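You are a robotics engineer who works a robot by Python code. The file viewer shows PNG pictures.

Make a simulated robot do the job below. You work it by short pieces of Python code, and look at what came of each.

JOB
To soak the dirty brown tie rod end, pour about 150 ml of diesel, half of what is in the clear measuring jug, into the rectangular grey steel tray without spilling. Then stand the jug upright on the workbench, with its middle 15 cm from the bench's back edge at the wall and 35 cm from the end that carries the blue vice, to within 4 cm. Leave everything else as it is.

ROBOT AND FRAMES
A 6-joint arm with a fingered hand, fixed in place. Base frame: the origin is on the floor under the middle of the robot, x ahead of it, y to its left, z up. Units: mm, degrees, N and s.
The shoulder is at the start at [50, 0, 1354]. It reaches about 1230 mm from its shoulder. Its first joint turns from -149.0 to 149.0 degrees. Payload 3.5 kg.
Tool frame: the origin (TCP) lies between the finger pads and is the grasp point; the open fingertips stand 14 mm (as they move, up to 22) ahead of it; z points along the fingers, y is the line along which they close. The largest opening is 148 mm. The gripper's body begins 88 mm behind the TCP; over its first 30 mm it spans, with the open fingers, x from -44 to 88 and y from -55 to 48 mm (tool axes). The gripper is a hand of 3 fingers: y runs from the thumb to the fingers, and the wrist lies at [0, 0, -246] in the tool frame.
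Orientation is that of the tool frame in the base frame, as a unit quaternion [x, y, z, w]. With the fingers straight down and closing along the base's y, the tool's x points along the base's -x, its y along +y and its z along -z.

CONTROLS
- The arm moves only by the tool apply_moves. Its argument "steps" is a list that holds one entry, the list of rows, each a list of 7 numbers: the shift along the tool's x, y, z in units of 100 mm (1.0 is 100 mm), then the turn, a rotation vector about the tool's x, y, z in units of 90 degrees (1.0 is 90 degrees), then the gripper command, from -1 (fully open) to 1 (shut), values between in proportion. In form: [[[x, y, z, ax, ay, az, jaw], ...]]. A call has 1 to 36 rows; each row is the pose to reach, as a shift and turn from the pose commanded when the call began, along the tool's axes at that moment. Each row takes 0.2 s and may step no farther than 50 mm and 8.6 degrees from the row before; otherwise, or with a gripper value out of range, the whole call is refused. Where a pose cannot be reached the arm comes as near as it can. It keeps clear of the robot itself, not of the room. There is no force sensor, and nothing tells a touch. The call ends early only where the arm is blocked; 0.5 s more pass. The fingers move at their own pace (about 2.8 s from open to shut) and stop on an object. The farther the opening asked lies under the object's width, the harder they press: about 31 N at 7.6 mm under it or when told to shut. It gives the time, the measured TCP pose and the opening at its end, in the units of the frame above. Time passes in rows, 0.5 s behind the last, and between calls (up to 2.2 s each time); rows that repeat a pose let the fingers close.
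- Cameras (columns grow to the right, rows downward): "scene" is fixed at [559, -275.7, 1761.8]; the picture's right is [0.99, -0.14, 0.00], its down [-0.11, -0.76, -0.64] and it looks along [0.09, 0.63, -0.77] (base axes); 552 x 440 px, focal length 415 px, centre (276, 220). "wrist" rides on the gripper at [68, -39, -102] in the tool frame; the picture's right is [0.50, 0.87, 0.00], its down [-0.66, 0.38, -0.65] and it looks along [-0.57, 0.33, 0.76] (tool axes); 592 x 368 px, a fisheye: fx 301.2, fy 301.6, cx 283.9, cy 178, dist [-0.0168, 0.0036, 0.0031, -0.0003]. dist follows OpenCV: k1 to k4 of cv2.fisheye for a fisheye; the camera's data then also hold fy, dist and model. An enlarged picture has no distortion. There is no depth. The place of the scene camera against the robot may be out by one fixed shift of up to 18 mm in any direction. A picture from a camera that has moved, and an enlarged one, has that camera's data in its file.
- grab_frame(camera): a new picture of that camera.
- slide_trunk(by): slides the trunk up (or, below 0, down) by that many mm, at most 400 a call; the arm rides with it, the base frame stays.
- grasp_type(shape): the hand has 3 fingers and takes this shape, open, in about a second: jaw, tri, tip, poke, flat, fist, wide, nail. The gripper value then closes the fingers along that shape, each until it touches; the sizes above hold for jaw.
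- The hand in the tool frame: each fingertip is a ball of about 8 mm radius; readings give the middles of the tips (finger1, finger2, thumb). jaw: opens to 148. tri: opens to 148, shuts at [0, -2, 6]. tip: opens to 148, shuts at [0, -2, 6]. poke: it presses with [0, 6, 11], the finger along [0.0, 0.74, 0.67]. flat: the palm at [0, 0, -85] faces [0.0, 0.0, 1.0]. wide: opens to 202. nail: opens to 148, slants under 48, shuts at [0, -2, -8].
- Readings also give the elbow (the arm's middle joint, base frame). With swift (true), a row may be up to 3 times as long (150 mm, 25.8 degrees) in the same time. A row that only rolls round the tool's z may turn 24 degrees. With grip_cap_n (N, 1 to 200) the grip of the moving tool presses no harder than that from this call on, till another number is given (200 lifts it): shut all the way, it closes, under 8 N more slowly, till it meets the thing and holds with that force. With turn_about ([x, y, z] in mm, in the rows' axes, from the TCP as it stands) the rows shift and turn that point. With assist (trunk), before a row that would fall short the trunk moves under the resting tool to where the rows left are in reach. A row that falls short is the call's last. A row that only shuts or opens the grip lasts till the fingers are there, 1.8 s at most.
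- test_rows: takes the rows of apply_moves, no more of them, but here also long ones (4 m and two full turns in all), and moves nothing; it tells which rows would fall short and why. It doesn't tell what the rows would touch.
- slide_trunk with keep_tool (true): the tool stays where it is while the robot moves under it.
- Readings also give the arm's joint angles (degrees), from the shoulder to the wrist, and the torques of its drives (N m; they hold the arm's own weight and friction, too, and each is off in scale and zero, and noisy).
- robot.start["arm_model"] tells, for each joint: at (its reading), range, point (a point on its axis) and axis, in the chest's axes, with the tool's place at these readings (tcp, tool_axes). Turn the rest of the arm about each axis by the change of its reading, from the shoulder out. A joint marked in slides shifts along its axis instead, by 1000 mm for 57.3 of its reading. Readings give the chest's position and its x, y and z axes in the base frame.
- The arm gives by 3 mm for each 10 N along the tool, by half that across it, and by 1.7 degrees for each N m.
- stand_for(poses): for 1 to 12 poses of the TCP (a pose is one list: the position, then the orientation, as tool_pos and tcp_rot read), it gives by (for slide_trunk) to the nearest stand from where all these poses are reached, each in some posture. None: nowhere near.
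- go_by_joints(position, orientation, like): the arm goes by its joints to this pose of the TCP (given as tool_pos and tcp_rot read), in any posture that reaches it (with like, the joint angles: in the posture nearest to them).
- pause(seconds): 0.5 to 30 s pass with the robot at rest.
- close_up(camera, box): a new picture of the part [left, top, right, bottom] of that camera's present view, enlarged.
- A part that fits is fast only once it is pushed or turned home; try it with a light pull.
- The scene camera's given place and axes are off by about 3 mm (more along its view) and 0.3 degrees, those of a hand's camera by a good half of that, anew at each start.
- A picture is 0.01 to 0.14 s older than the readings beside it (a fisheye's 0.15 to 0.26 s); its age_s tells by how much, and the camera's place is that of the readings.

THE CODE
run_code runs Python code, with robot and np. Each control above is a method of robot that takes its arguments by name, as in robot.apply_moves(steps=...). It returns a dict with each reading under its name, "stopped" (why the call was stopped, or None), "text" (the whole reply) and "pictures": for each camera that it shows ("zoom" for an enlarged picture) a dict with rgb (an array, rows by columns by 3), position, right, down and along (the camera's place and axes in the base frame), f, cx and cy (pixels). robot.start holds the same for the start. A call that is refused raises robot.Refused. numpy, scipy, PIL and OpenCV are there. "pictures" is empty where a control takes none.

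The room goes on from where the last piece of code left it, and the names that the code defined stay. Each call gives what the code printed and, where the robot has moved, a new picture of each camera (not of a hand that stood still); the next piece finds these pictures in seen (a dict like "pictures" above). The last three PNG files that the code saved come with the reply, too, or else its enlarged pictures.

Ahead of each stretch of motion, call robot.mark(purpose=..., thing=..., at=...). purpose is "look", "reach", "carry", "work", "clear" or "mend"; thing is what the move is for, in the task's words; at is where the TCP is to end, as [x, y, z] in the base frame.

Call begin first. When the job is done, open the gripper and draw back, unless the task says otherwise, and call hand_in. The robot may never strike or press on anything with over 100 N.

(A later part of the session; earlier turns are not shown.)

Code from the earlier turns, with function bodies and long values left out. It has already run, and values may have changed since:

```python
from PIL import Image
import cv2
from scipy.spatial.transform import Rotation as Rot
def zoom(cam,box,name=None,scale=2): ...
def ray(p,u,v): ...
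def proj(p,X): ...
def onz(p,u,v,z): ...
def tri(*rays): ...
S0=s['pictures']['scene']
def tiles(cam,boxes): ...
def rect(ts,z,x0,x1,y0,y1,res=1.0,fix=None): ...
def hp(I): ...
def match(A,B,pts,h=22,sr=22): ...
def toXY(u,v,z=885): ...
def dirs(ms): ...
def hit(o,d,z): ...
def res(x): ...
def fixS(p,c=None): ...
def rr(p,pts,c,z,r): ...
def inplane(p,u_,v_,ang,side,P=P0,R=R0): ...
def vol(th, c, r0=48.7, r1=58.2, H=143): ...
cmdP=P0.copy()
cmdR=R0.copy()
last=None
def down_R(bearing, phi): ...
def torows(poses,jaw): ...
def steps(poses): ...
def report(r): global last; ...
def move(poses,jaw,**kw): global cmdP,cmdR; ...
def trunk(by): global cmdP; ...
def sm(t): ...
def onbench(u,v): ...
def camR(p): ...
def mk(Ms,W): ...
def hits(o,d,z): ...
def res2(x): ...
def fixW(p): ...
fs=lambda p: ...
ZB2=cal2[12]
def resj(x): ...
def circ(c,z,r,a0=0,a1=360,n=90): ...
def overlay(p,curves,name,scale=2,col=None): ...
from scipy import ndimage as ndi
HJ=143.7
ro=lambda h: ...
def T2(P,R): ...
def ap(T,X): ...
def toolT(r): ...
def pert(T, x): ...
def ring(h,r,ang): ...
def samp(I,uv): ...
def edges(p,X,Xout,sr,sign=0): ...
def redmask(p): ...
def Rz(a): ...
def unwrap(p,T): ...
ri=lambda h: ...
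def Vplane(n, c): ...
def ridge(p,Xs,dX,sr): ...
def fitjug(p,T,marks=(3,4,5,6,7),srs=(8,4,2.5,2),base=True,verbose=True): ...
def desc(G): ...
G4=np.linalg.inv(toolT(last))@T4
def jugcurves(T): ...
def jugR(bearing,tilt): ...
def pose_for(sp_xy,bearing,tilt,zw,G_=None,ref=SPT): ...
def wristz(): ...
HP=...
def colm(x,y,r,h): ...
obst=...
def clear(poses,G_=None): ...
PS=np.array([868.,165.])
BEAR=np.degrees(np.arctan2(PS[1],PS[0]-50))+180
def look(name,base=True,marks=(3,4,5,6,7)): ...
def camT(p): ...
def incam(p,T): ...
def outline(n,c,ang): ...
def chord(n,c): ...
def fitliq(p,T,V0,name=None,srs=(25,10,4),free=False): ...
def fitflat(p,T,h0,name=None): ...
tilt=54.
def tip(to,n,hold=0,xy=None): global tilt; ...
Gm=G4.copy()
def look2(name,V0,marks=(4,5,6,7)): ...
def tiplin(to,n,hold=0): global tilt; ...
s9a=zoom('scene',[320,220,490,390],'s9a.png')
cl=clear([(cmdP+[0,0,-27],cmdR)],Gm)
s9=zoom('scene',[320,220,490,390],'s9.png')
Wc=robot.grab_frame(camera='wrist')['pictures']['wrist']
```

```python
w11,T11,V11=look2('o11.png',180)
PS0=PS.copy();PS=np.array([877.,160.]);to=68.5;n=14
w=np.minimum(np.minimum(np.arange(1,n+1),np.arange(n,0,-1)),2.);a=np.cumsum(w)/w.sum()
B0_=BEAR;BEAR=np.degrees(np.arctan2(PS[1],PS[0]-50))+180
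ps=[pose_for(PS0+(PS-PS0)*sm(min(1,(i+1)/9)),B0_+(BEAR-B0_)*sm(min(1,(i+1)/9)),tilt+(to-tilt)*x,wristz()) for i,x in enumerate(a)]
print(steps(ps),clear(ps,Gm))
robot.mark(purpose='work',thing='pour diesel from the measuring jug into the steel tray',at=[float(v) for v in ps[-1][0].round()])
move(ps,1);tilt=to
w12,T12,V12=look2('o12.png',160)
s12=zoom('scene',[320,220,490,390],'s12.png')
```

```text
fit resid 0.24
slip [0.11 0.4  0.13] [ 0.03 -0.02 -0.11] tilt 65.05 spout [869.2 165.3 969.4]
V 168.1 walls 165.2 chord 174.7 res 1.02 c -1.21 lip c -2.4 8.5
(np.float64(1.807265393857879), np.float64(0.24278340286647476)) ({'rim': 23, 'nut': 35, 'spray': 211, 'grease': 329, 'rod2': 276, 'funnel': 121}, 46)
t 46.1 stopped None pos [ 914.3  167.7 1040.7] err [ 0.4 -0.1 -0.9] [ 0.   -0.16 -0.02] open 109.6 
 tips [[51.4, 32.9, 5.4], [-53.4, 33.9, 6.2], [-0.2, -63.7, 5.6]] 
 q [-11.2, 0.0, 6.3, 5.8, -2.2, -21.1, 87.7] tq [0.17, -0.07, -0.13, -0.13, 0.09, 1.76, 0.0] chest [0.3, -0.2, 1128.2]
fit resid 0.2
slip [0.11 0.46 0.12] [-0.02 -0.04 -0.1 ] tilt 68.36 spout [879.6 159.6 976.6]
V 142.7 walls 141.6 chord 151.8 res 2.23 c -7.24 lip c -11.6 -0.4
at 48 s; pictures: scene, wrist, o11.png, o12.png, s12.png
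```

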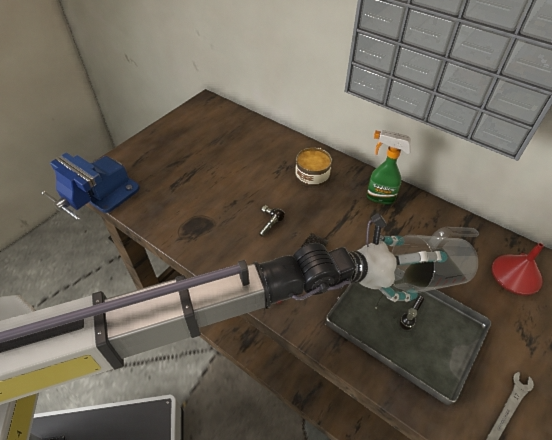

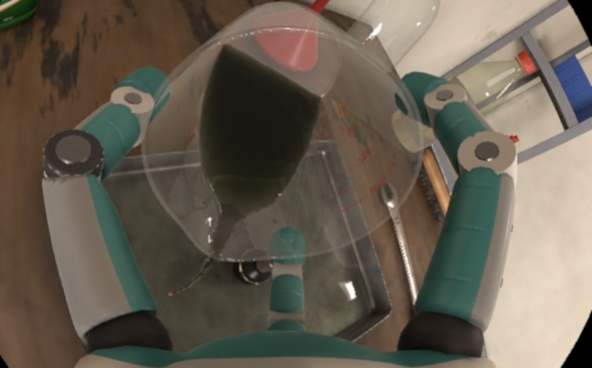

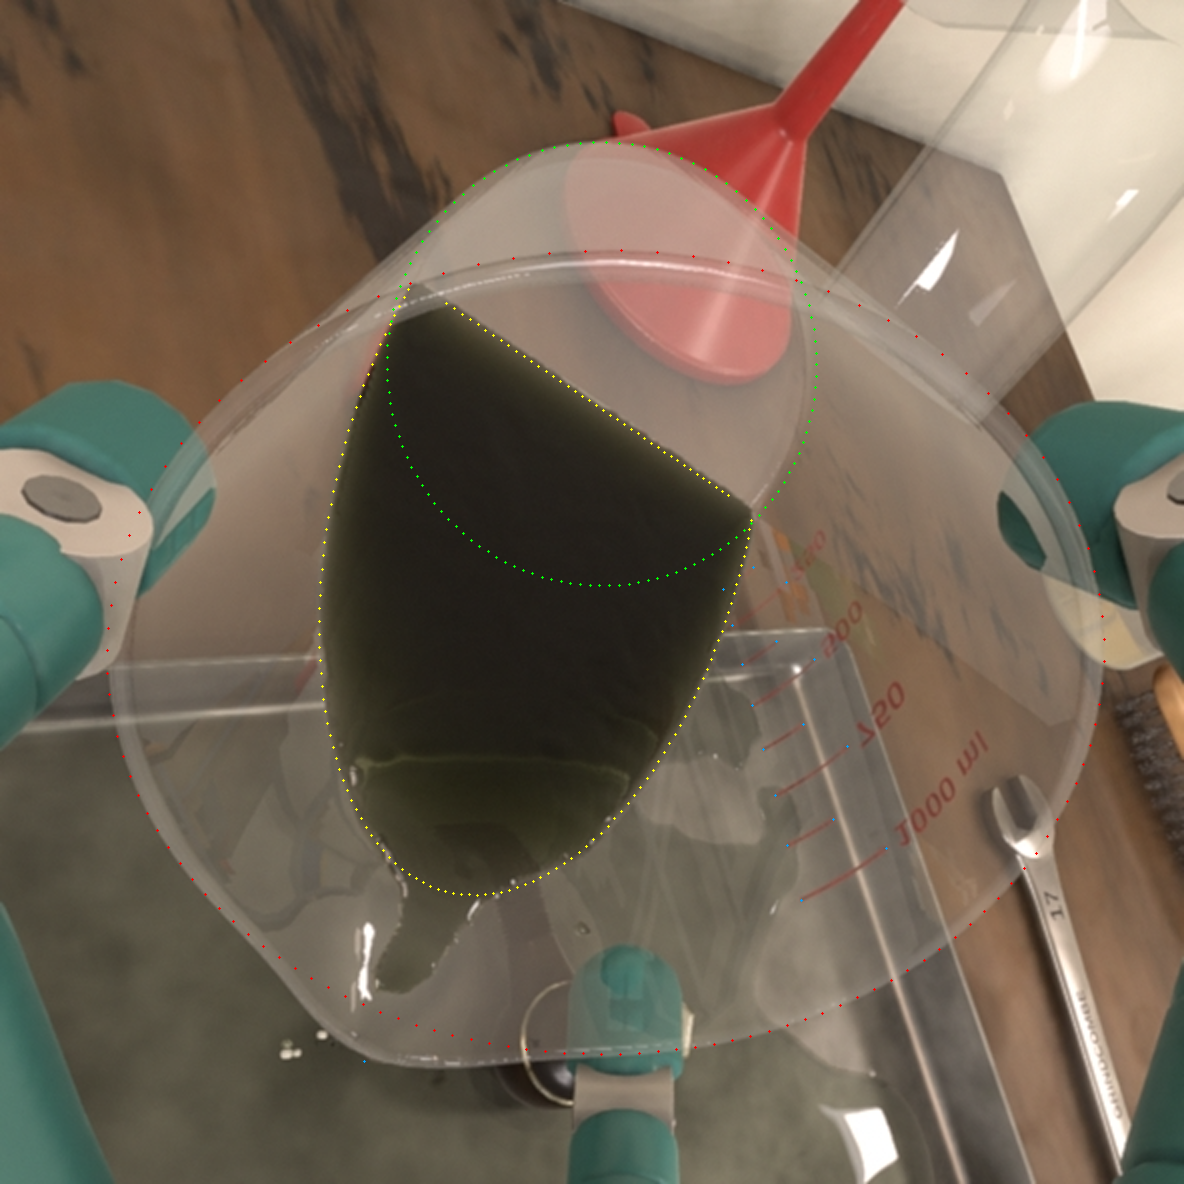

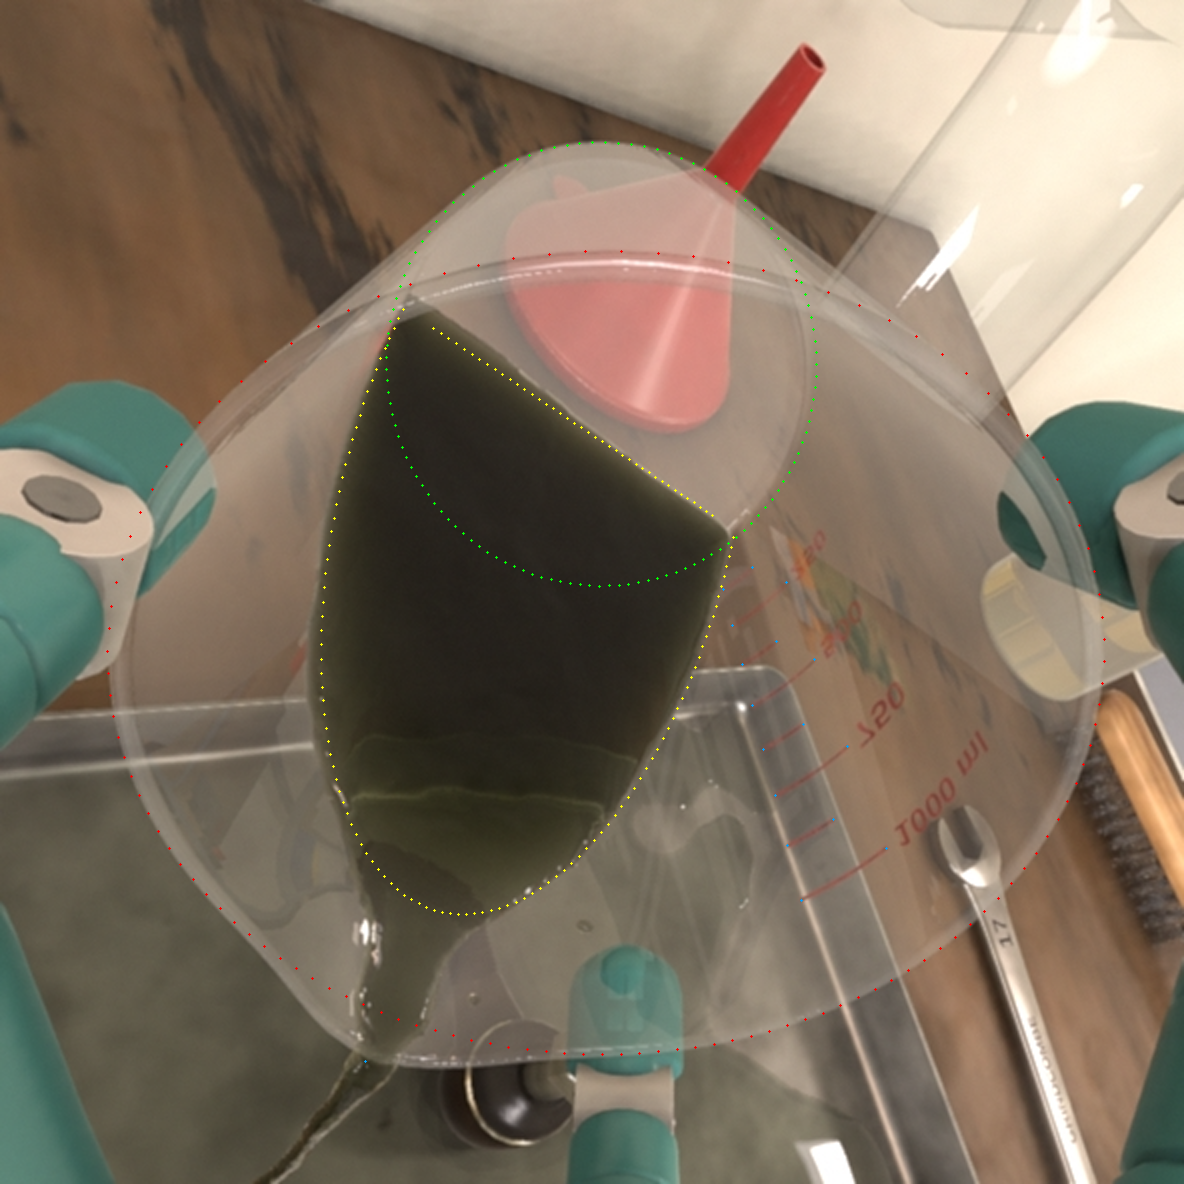

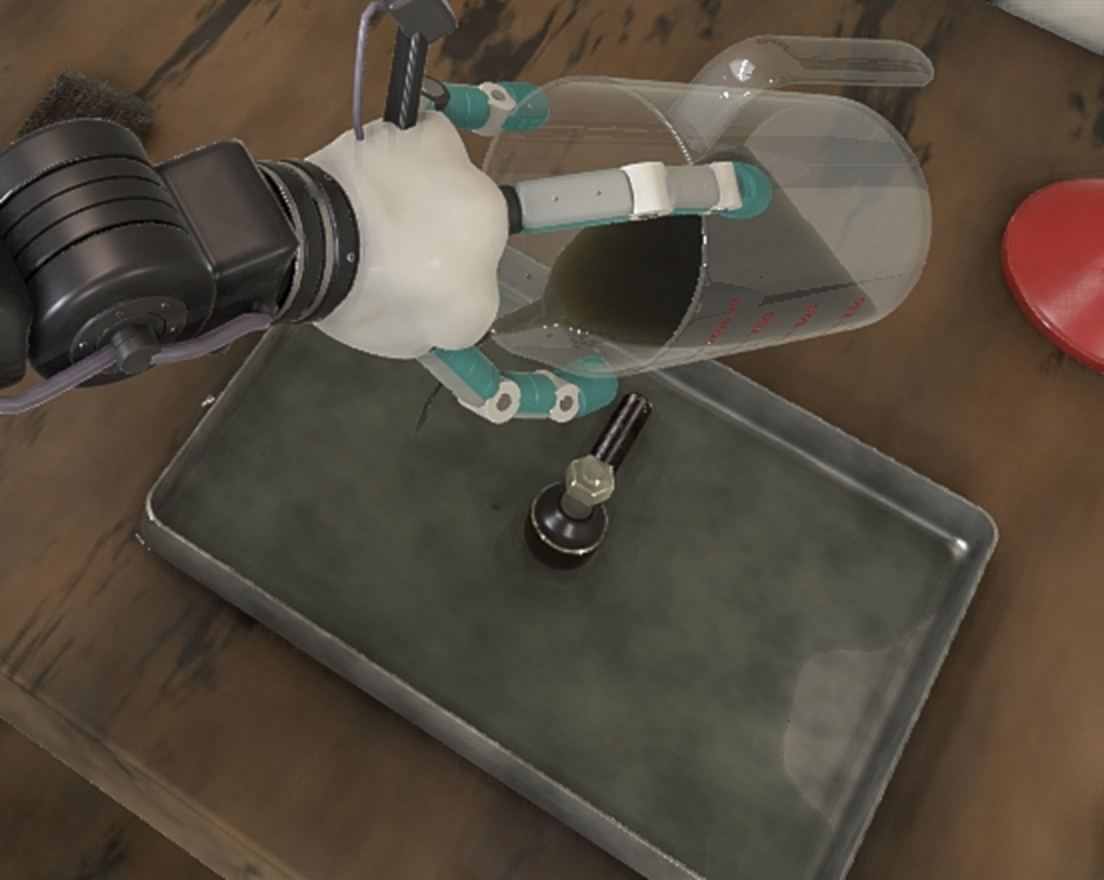

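```python
ps=[pose_for(PS,BEAR,tilt+(64.5-tilt)*x,wristz()) for x in (0.3,0.6,0.83,0.96,1.0)]
cl=clear(ps,Gm);print(steps(ps),cl)
if cl[0]['rim']>9:
    robot.mark(purpose='work',thing='stop pouring from the measuring jug',at=[float(v) for v in ps[-1][0].round()])
    move(ps,1);tilt=64.5
w13,T13,V13=look2('o13.png',135)
s13=zoom('scene',[320,220,490,390],'s13.png')
```

```text
(np.float64(4.96843518678846), np.float64(1.2000000000000115)) ({'rim': 18, 'nut': 28, 'spray': 218, 'grease': 334, 'rod2': 284, 'funnel': 118}, 40)
t 49.1 stopped None pos [ 919.4  168.8 1024.7] err [ 1.2  0.2 -1.2] [-0.12 -0.34 -0.05] open 109.6 
 tips [[51.4, 32.9, 5.4], [-53.4, 33.9, 6.2], [-0.2, -63.7, 5.6]] 
 q [-11.2, 0.0, 6.6, 6.1, -1.9, -25.1, 87.4] tq [0.19, -0.05, 0.11, -0.17, 0.02, 1.81, 0.03] chest [0.3, -0.2, 1128.2]
fit resid 0.23
slip [0.17 0.39 0.17] [ 0.02 -0.04 -0.06] tilt 64.23 spout [878.9 158.7 964.7]
V 136.8 walls 134.7 chord 144.2 res 1.37 c -3.84 lip c -0.1 10.7
at 49 s; pictures: scene, wrist, o13.png, s13.png
```

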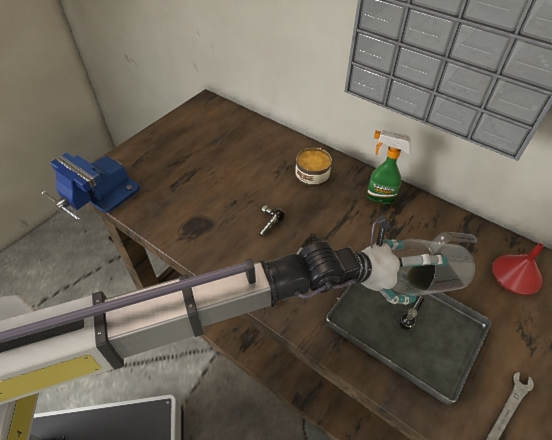

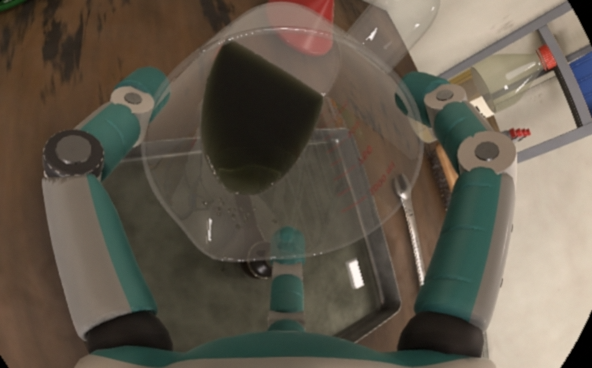

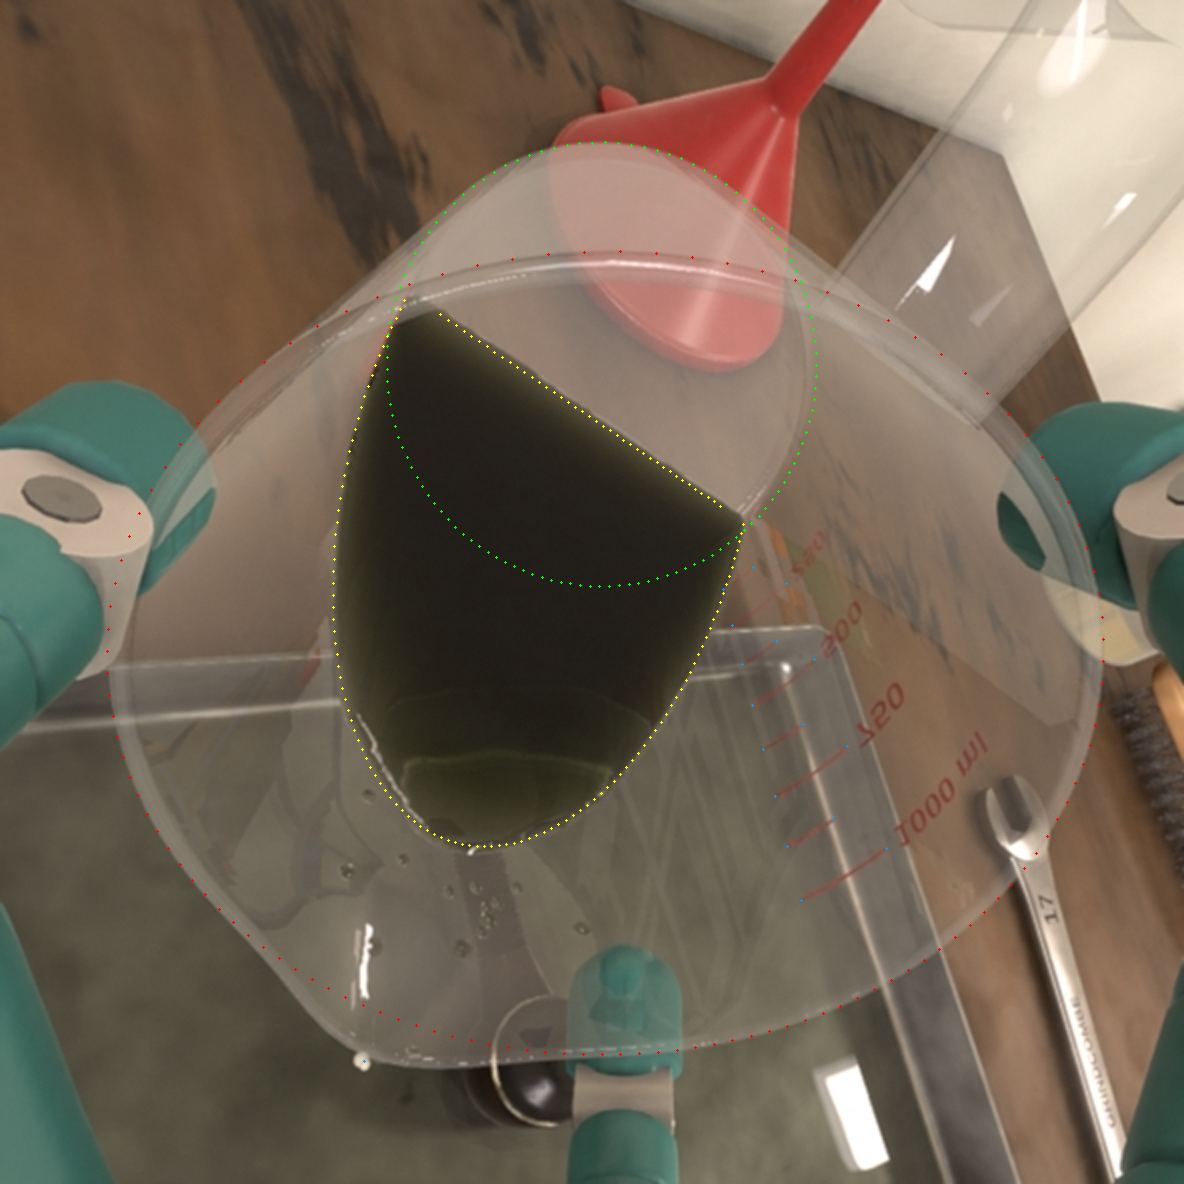

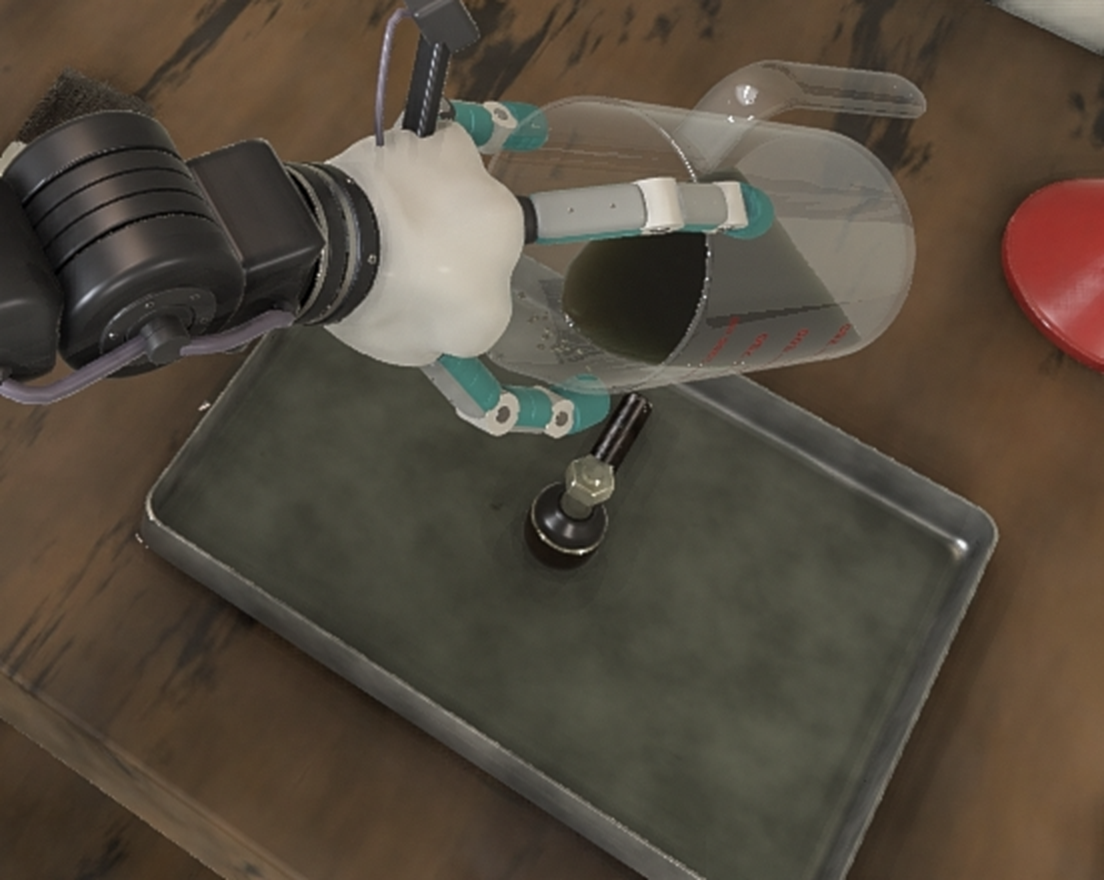

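```python
w14,T14,V14=look2('o14.png',135)
se=zoom('scene',[95,70,345,200])
ST2=tiles('scene',[[x,y,min(552,x+140),y+112] for x in (0,138,276,412) for y in (60,160)])
A2=rect(ST2,ZB2,100,1400,200,1200,fix=fs)
# edges: bright wall against dark bench
g=cv2.GaussianBlur(A2.astype(np.float32).mean(2),(0,0),1.0)
def edgepts(p0,p1,n):
    out=[]
    d=(p1-p0)/np.linalg.norm(p1-p0);nn=np.array([-d[1],d[0]])
    for t in np.linspace(0,1,n):
        q=p0+(p1-p0)*t;ss=np.arange(-20,20,.5);P=q+ss[:,None]*nn;pr=ndi.map_coordinates(g,[1200-P[:,1],P[:,0]-100],order=1);k=abs(np.gradient(pr)).argmax();out.append(P[k])
    out=np.array(out);m=out.mean(0);dd=np.linalg.svd(out-m)[2][0];r=(out-m)@[-dd[1],dd[0]];k=abs(r)<3;m=out[k].mean(0);dd=np.linalg.svd(out[k]-m)[2][0];dd*=np.sign(dd@d);print(k.sum(),np.std((out[k]-m)@[-dd[1],dd[0]]).round(2));return m,dd
mb,db=edgepts(np.array([520.,1090]),np.array([1280.,335]),40);me,de=edgepts(np.array([470.,1090]),np.array([200.,825]),25)
t=np.linalg.solve(np.c_[db,-de],me-mb);CN=mb+t[0]*db;print('corner',CN,db,de,db@de)
nb=np.array([db[1],-db[0]]);ne=np.array([-de[1],de[0]]);print(nb,ne)
TG=np.linalg.solve(np.array([nb,ne]),[nb@mb+150,ne@me+350]);print('target',TG,np.hypot(TG[0]-50,TG[1]))
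I=A2.copy();uv=lambda P:(int(round(P[0]-100)),int(round(1200-P[1])))
cv2.circle(I,uv(TG),51,(255,0,0),2);cv2.circle(I,uv(TG),100,(255,255,0),1);cv2.line(I,uv(CN),uv(CN+db*1100),(0,255,0),1);cv2.line(I,uv(CN),uv(CN+de*600),(0,255,0),1);Image.fromarray(I).save('A.png')
for px in [(346,92),(360,0)]:
    o,d=ray(fs(S0),*px)
    for off in (0,60,120):
        X_=o+d*((nb@mb+off)-nb@o[:2])/(nb@d[:2]);print(px,off,X_.round(),'from end',(ne@(X_[:2]-me)).round())
```

```text
fit resid 0.22
slip [0.18 0.41 0.13] [ 0.01 -0.05 -0.05] tilt 64.24 spout [878.9 158.7 964.7]
V 136.4 walls 135.0 chord 145.3 res 1.0 c -3.89 lip c -0.1 10.7
37 0.51
25 0.29
corner [ 495.16602539 1122.82564766] [ 0.70727862 -0.7069349 ] [-0.70812443 -0.70608766] -0.0016832537793722254
[-0.7069349  -0.70727862] [ 0.70608766 -0.70812443]
target [636.49507665 769.48478113] 967.5139809478484
(346, 92) 0 [ 901.  718. 1092.] from end 573.0
(346, 92) 60 [ 879.  654. 1135.] from end 603.0
(346, 92) 120 [ 857.  591. 1177.] from end 632.0
(360, 0) 0 [ 901.  717. 1338.] from end 574.0
(360, 0) 60 [ 880.  654. 1365.] from end 604.0
(360, 0) 120 [ 858.  591. 1392.] from end 633.0
at 49 s; pictures: o14.png, A.png
```

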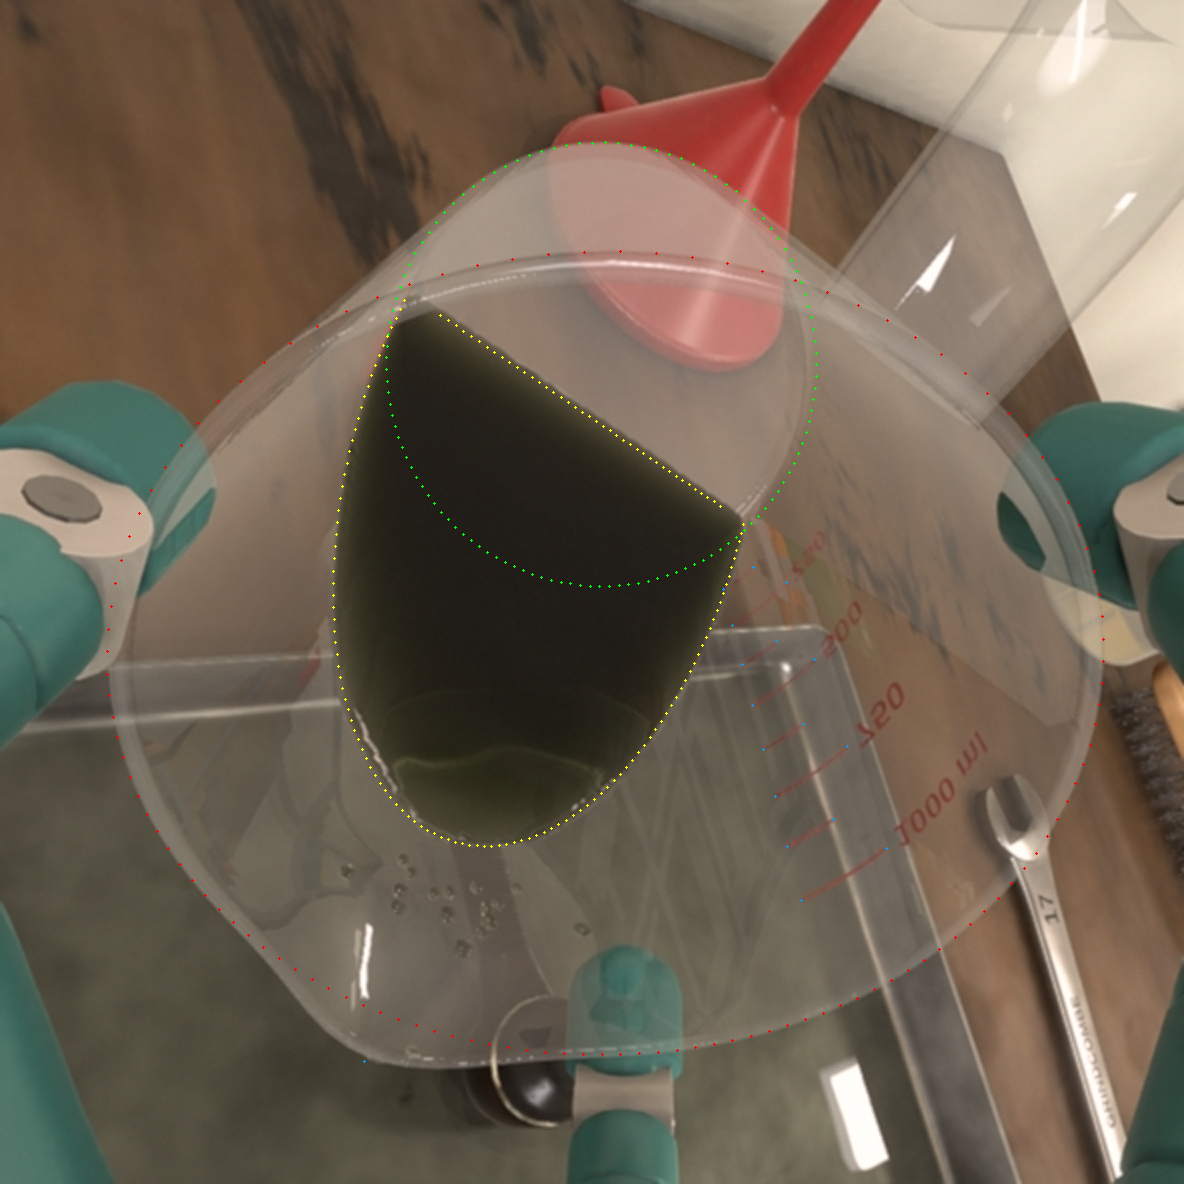

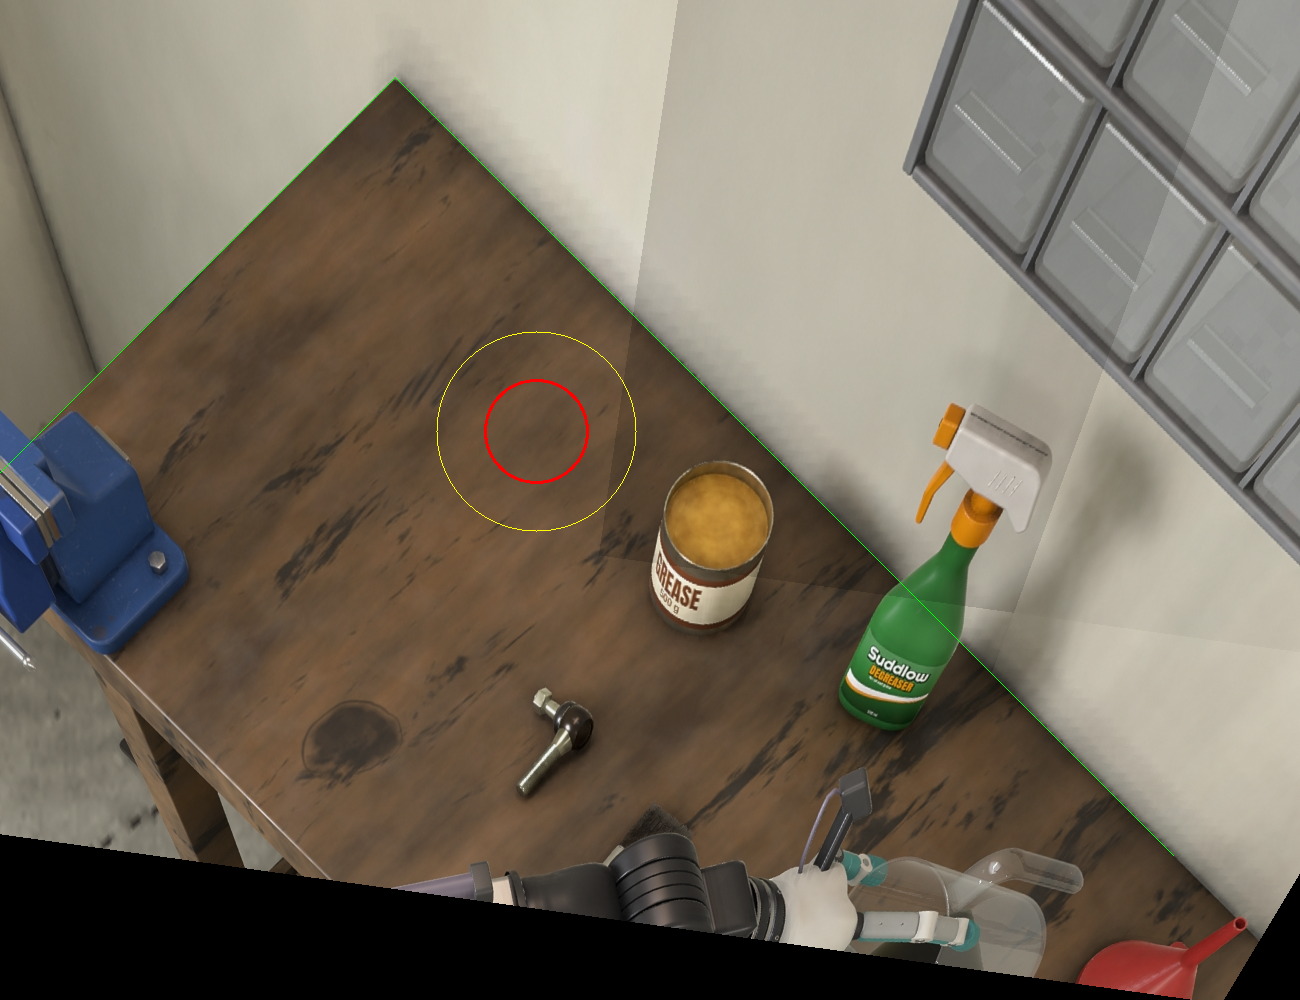

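```python
robot.mark(purpose='carry',thing='clear measuring jug',at=[634,767,1081])
trunk(round(1327-wristz()))
TGp=TG+nb*3
Gp=Gm.copy();Gp[:3,:3]=(np.linalg.inv(toolT(last))@T14)[:3,:3]*0+G4[:3,:3]
cJ=np.array([0,0,0.])
# spout's end place for the upright jug
BE=238.;spE=TGp+71.8*np.array([np.cos(np.radians(BE)),np.sin(np.radians(BE))])
def bez(p0,p1,p2,p3,t):return (1-t)**3*p0+3*t*(1-t)**2*p1+3*t*t*(1-t)*p2+t**3*p3
tt=np.linspace(0,1,400);C_=np.array([bez(PS,np.array([720.,260]),np.array([530.,500]),spE,t) for t in tt]);L=np.r_[0,np.cumsum(np.linalg.norm(np.diff(C_,axis=0),axis=1))]
N=36;back=[]
for i in range(1,N+1):
    a=sm(np.clip((i-9)/27,0,1));xy=np.array([np.interp(a*L[-1],L,C_[:,k]) for k in(0,1)])
    t=tilt*(1-sm(min(1,i/19)))
    back.append(pose_for(xy,BEAR+(BE-BEAR)*a,t,wristz()))
obst['wall']=np.array([[*(CN+db*u),z] for u in np.arange(0,1200,15) for z in np.arange(882,1450,15)])
obst['cab']=np.array([[*(CN+db*u+nb*120),z] for u in np.arange(570,1200,15) for z in np.arange(1090,1450,15)])
HP=np.vstack([HP,[[r*np.cos(np.radians(-30)),r*np.sin(np.radians(-30)),z] for r in(80,100,120) for z in(-100,-130)]])
print(steps(back),clear(back,Gm));tr=robot.test_rows(steps=[torows(back,1)])['text'];print(tr)
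print('end jug',ap(T2(*back[-1])@Gm,[0,0,0]).round(1),TGp,(T2(*back[-1])@Gm)[:3,2].round(4))
```

```text
t 52.2 stopped None pos [ 919.5  169.3 1220.8] err [ 1.3  0.7 -1.1] [ 0.07 -0.32  0.07] open 109.7 
 tips [[51.4, 32.9, 5.4], [-53.4, 33.9, 6.2], [-0.2, -63.7, 5.6]] 
 q [-11.2, 0.0, 6.6, 6.1, -1.7, -25.1, 87.4] tq [0.18, -0.07, -0.25, -0.35, 0.01, 1.88, 0.03] chest [-0.8, 0.6, 1326.2]
(np.float64(39.70469989569364), np.float64(5.090904751952634)) ({'rim': 35, 'nut': 50, 'spray': 104, 'grease': 37, 'rod2': 29, 'funnel': 117, 'wall': 55, 'cab': 85}, 63)
every row is in reach
fingertips at the last pose, as now bent (base frame): [[690.0, 801.0, 1074.0], [641.0, 706.0, 1074.0], [579.0, 800.0, 1073.0]]
end jug [[634.3 767.8 948.1]] [634.37427194 767.36294528] [0.0011 0.0075 1.    ]
at 53 s; pictures: scene, wrist
```

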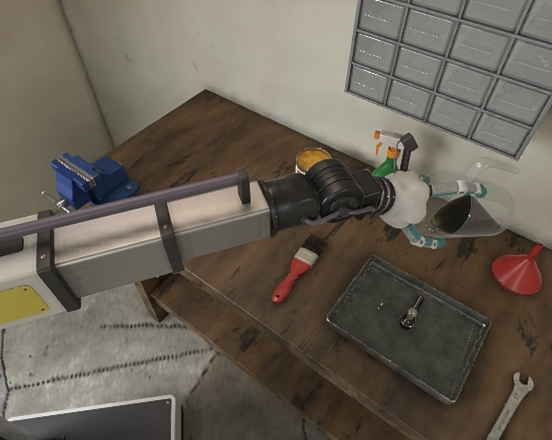

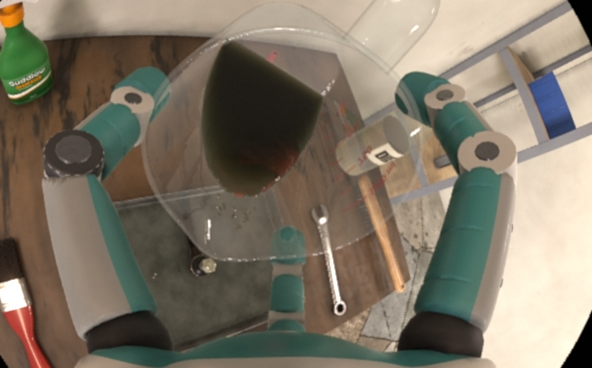

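```python
robot.mark(purpose='carry',thing='clear measuring jug',at=[float(v) for v in back[-1][0].round()])
move(back,1);tilt=0
p=zoom('wrist',[135,0,425,270]);T=camT(fixW(p))@incam(w14,T14);T15=fitjug(fixW(p),T,srs=(5,2.5,2),marks=(3,4,5,6,7));w15=p
print('jug foot',T15[:3,3].round(1),'up',T15[:3,2].round(4));desc(np.linalg.inv(toolT(last))@T15)
fitflat(w15,T15,22,'o15.png')
s15=zoom('scene',[225,65,315,175],'s15.png')
st=zoom('scene',[315,245,505,410],'st.png')
```

```text
t 60.4 stopped None pos [ 636.4  771.2 1082.5] err [1.3 1.4 1.6] [ 0.05  0.13 -0.03] open 109.9 
 tips [[51.4, 32.9, 5.4], [-53.4, 33.9, 6.2], [-0.7, -63.2, 6.3]] 
 q [-52.8, 0.0, 15.3, 14.9, -0.3, -89.7, 80.6] tq [0.44, -0.07, -0.34, -0.38, 0.04, 0.06, 0.02] chest [0.4, 0.4, 1327.0]
fit resid 0.36
jug foot [636.5 768.6 948.7] up [0.003  0.0023 1.    ]
rim centre [-1.7  1.6 -9.9] axis [-0.0065 -0.0081  1.    ] spout angle -176.0
h 21.32 dr -0.21 V 139.7 res 0.57 | fixed r: h [20.91] V 136.6
at 60 s; pictures: scene, wrist, o15.png, s15.png, st.png
```

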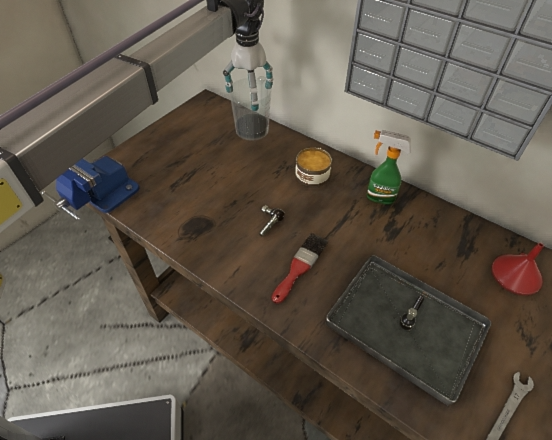

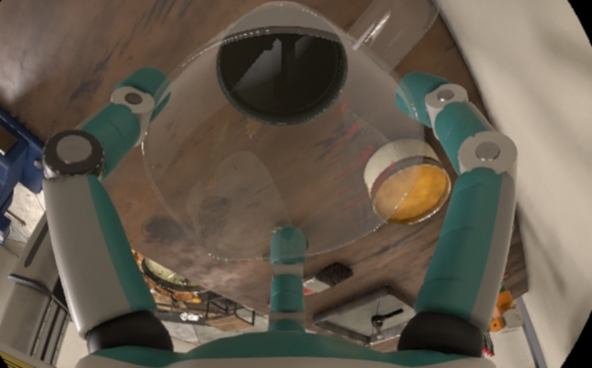

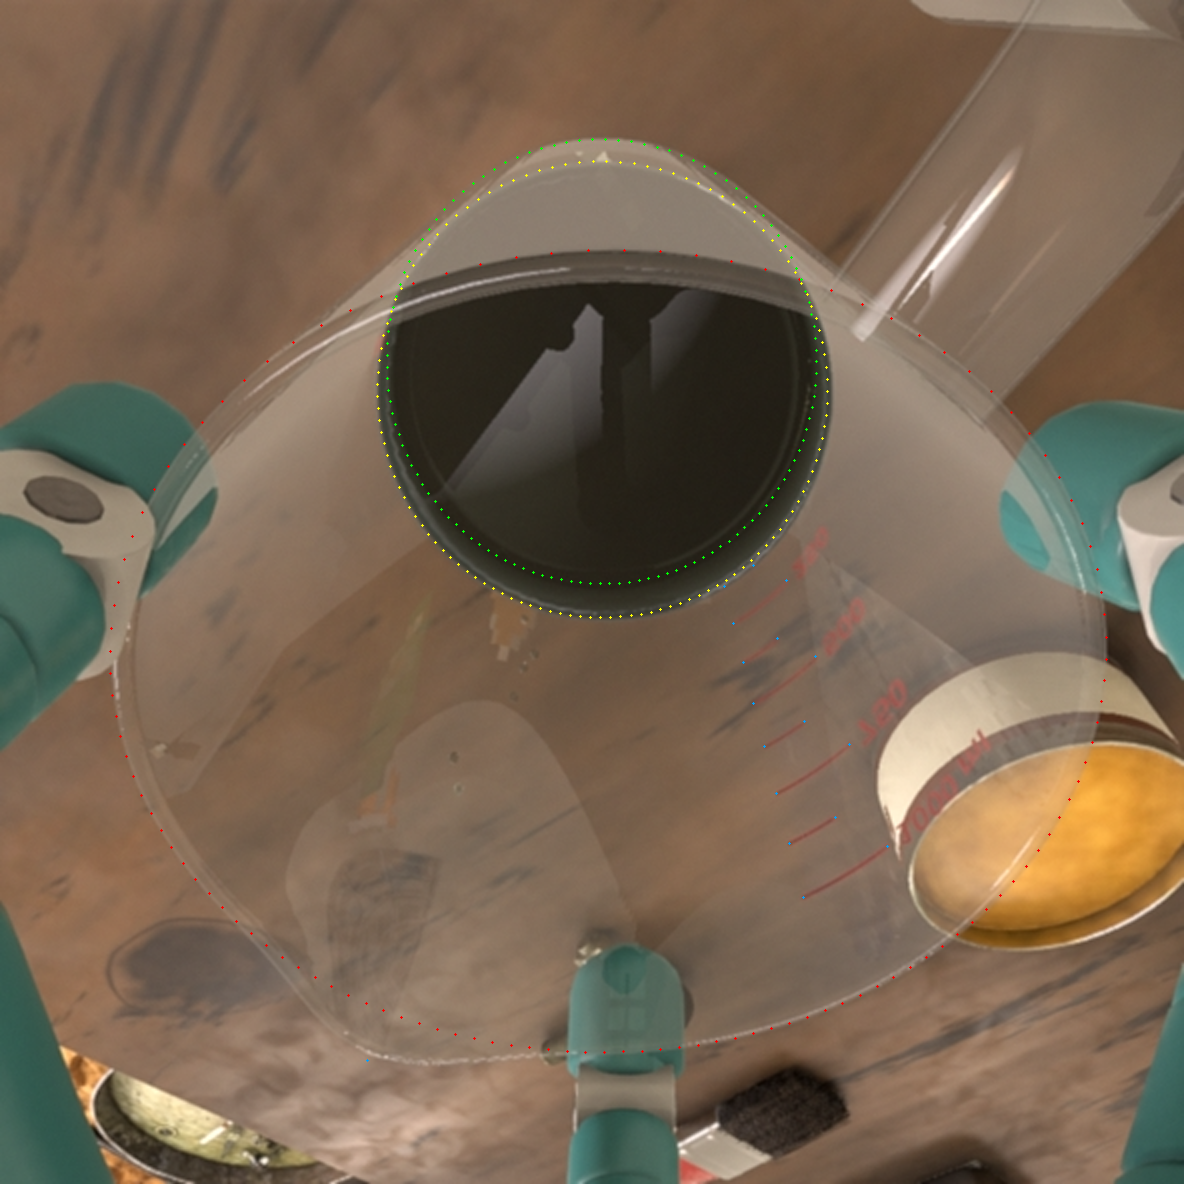

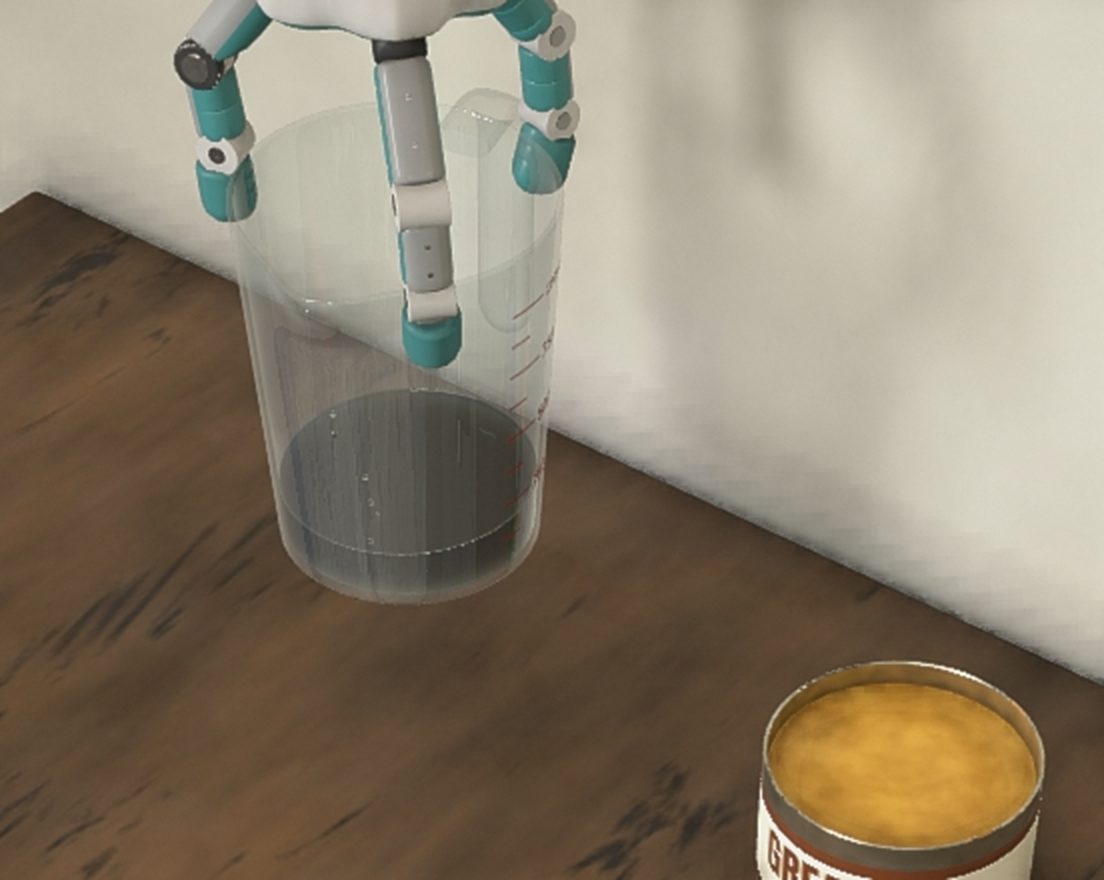

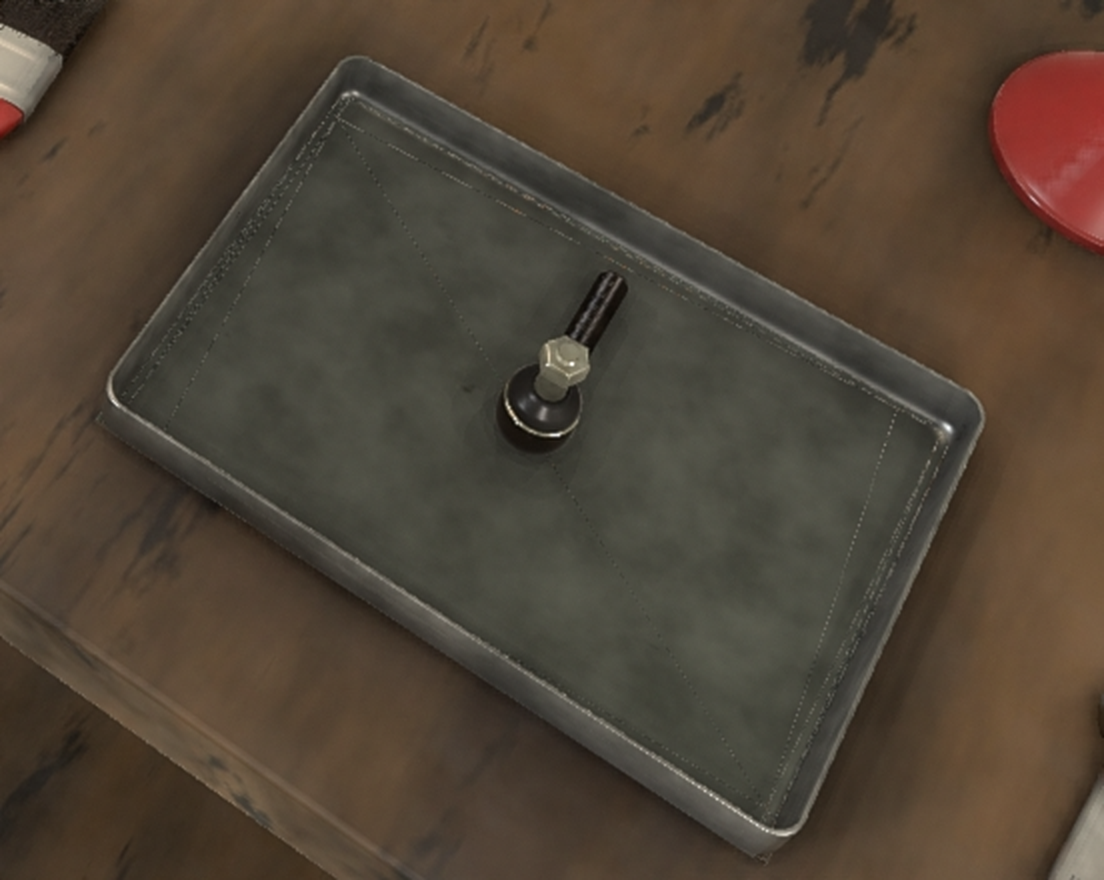

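```python
robot.mark(purpose='carry',thing='clear measuring jug',at=[635,770,1015.4])
trunk(-65.5)
p=zoom('wrist',[135,0,425,270]);T=camT(fixW(p))@incam(w15,T15);T16=fitjug(fixW(p),T,srs=(5,2.5,2));w16=p
D_=np.linalg.inv(T)@T16;print('slip',(ap(D_,[0,0,HJ])[0]-[0,0,HJ]).round(2),np.degrees(Rot.from_matrix(D_[:3,:3]).as_rotvec()).round(2))
print('jug foot',T16[:3,3].round(1),'up',T16[:3,2].round(4))
s16=zoom('scene',[215,80,305,170]);overlay(fs(s16),jugcurves(T16),'s16.png')
```

```text
t 61.8 stopped None pos [ 634.6  770.  1016. ] err [-0.5  0.2  0.6] [ 0.05  0.12 -0.13] open 109.8 
 tips [[51.4, 32.9, 5.4], [-53.4, 33.9, 6.2], [-0.7, -63.2, 6.3]] 
 q [-52.9, 0.0, 15.2, 14.9, -0.4, -89.7, 80.6] tq [0.1, -0.06, 0.09, 0.12, 0.03, 0.0, 0.02] chest [0.2, 1.4, 1261.8]
fit resid 0.25
slip [0.03 0.   0.11] [ 0.02  0.1  -0.04]
jug foot [636.2 769.4 884.3] up [0.0023 0.0002 1.    ]
at 62 s; pictures: scene, wrist, s16.png
```

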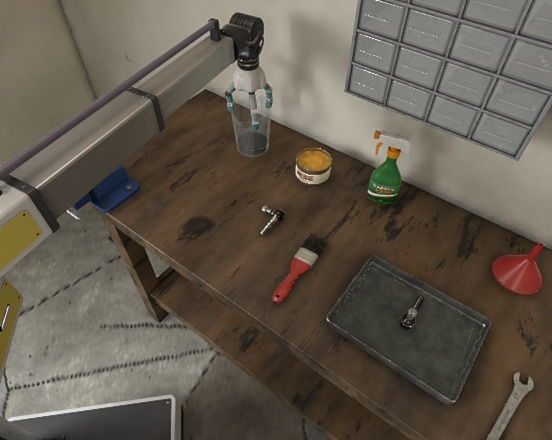

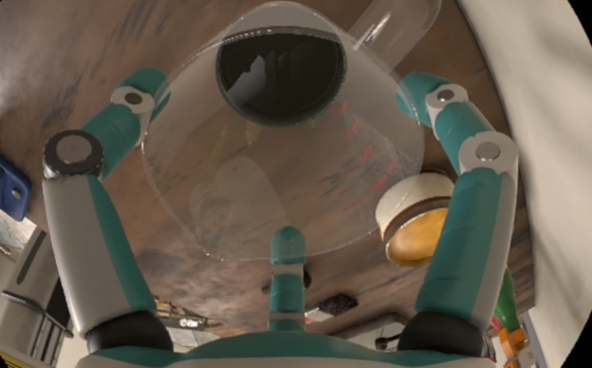

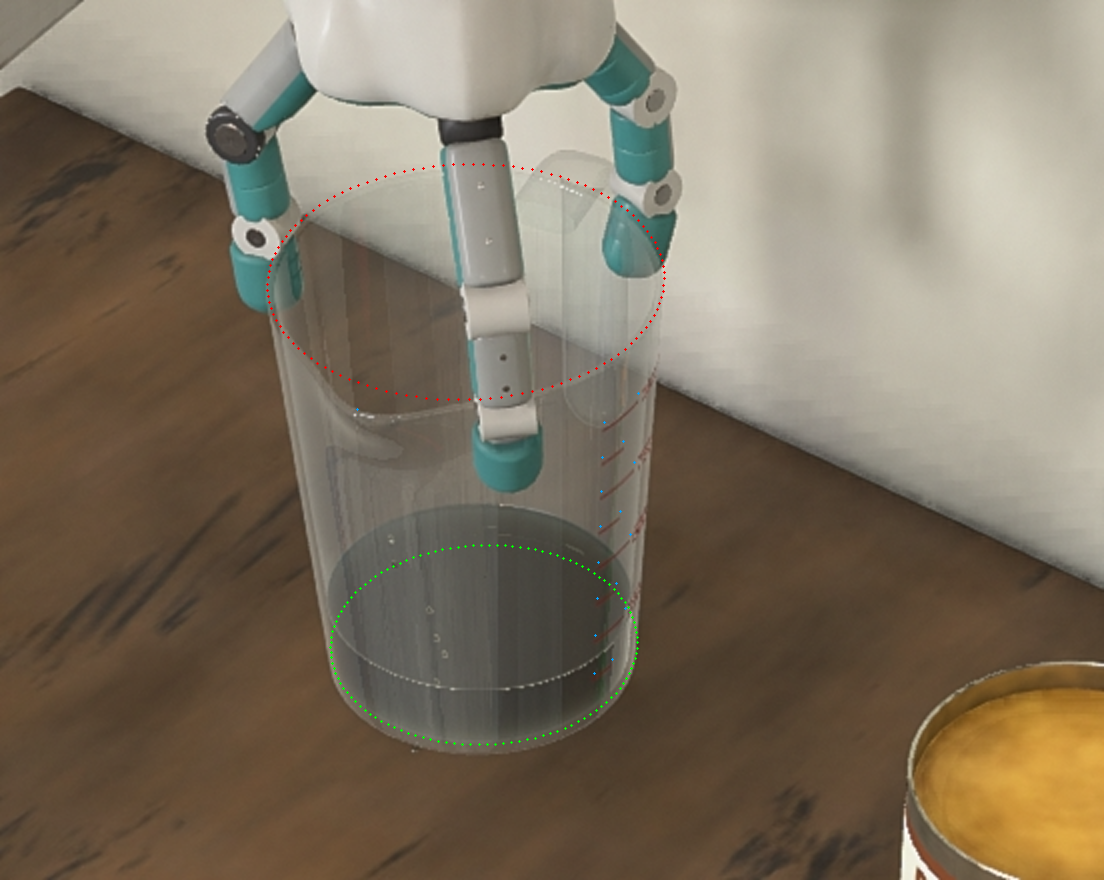

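```python
rad=np.array([cmdP[0]-50,cmdP[1],0]);rad/=np.linalg.norm(rad);Pend=cmdP+[0,0,80]-rad*260
robot.mark(purpose='clear',thing='clear measuring jug',at=[float(v) for v in Pend.round()])
r=move([(cmdP,cmdR)],-1)
if r['opening']>140:
    trunk(80)
    w17=zoom('wrist',[185,0,385,190],'w17.png')
    Pa=cmdP.copy();ps=[(Pa-rad*260*sm(i/10),cmdR.copy()) for i in range(1,11)];print(steps(ps))
    move(ps,-1)
s18=zoom('scene',[215,90,295,165],'s18.png')
```

```text
t 64.0 stopped None pos [ 636.   770.1 1015.5] err [0.9 0.3 0.1] [ 0.21  0.09 -0.13] open 148.1 
 tips [[71.2, 41.1, 5.7], [-71.0, 41.3, 6.0], [-0.3, -82.8, 5.9]] 
 q [-52.8, 0.0, 15.2, 14.9, -0.3, -89.7, 80.5] tq [0.14, -0.05, -0.24, -0.32, 0.07, 0.01, -0.02] chest [0.1, 1.0, 1261.3]
t 65.5 stopped None pos [ 636.1  769.7 1094.2] err [ 1.  -0.1 -1.2] [ 0.21  0.09 -0.13] open 148.1 
 tips [[71.2, 41.1, 5.7], [-71.0, 41.3, 6.0], [-0.3, -82.8, 5.9]] 
 q [-52.8, 0.0, 15.2, 14.9, -0.4, -89.6, 80.6] tq [0.1, -0.05, -0.1, 0.18, 0.05, -0.01, 0.01] chest [-0.4, 0.7, 1340.9]
(np.float64(38.48000000000003), np.float64(0.0))
t 68.0 stopped None pos [ 479.6  563.9 1095.7] err [1.8 1.1 0.3] [ 0.21  0.09 -0.13] open 148.1 
 tips [[71.2, 41.1, 5.7], [-71.0, 41.3, 6.0], [-0.3, -82.8, 5.9]] 
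 q [-52.8, 0.0, 7.8, 7.5, -0.3, -89.6, 80.6] tq [-0.48, -0.06, 0.5, 0.5, 0.02, -0.07, 0.04] chest [-0.6, 0.5, 1341.0]
at 68 s; pictures: scene, wrist, w17.png, s18.png
```

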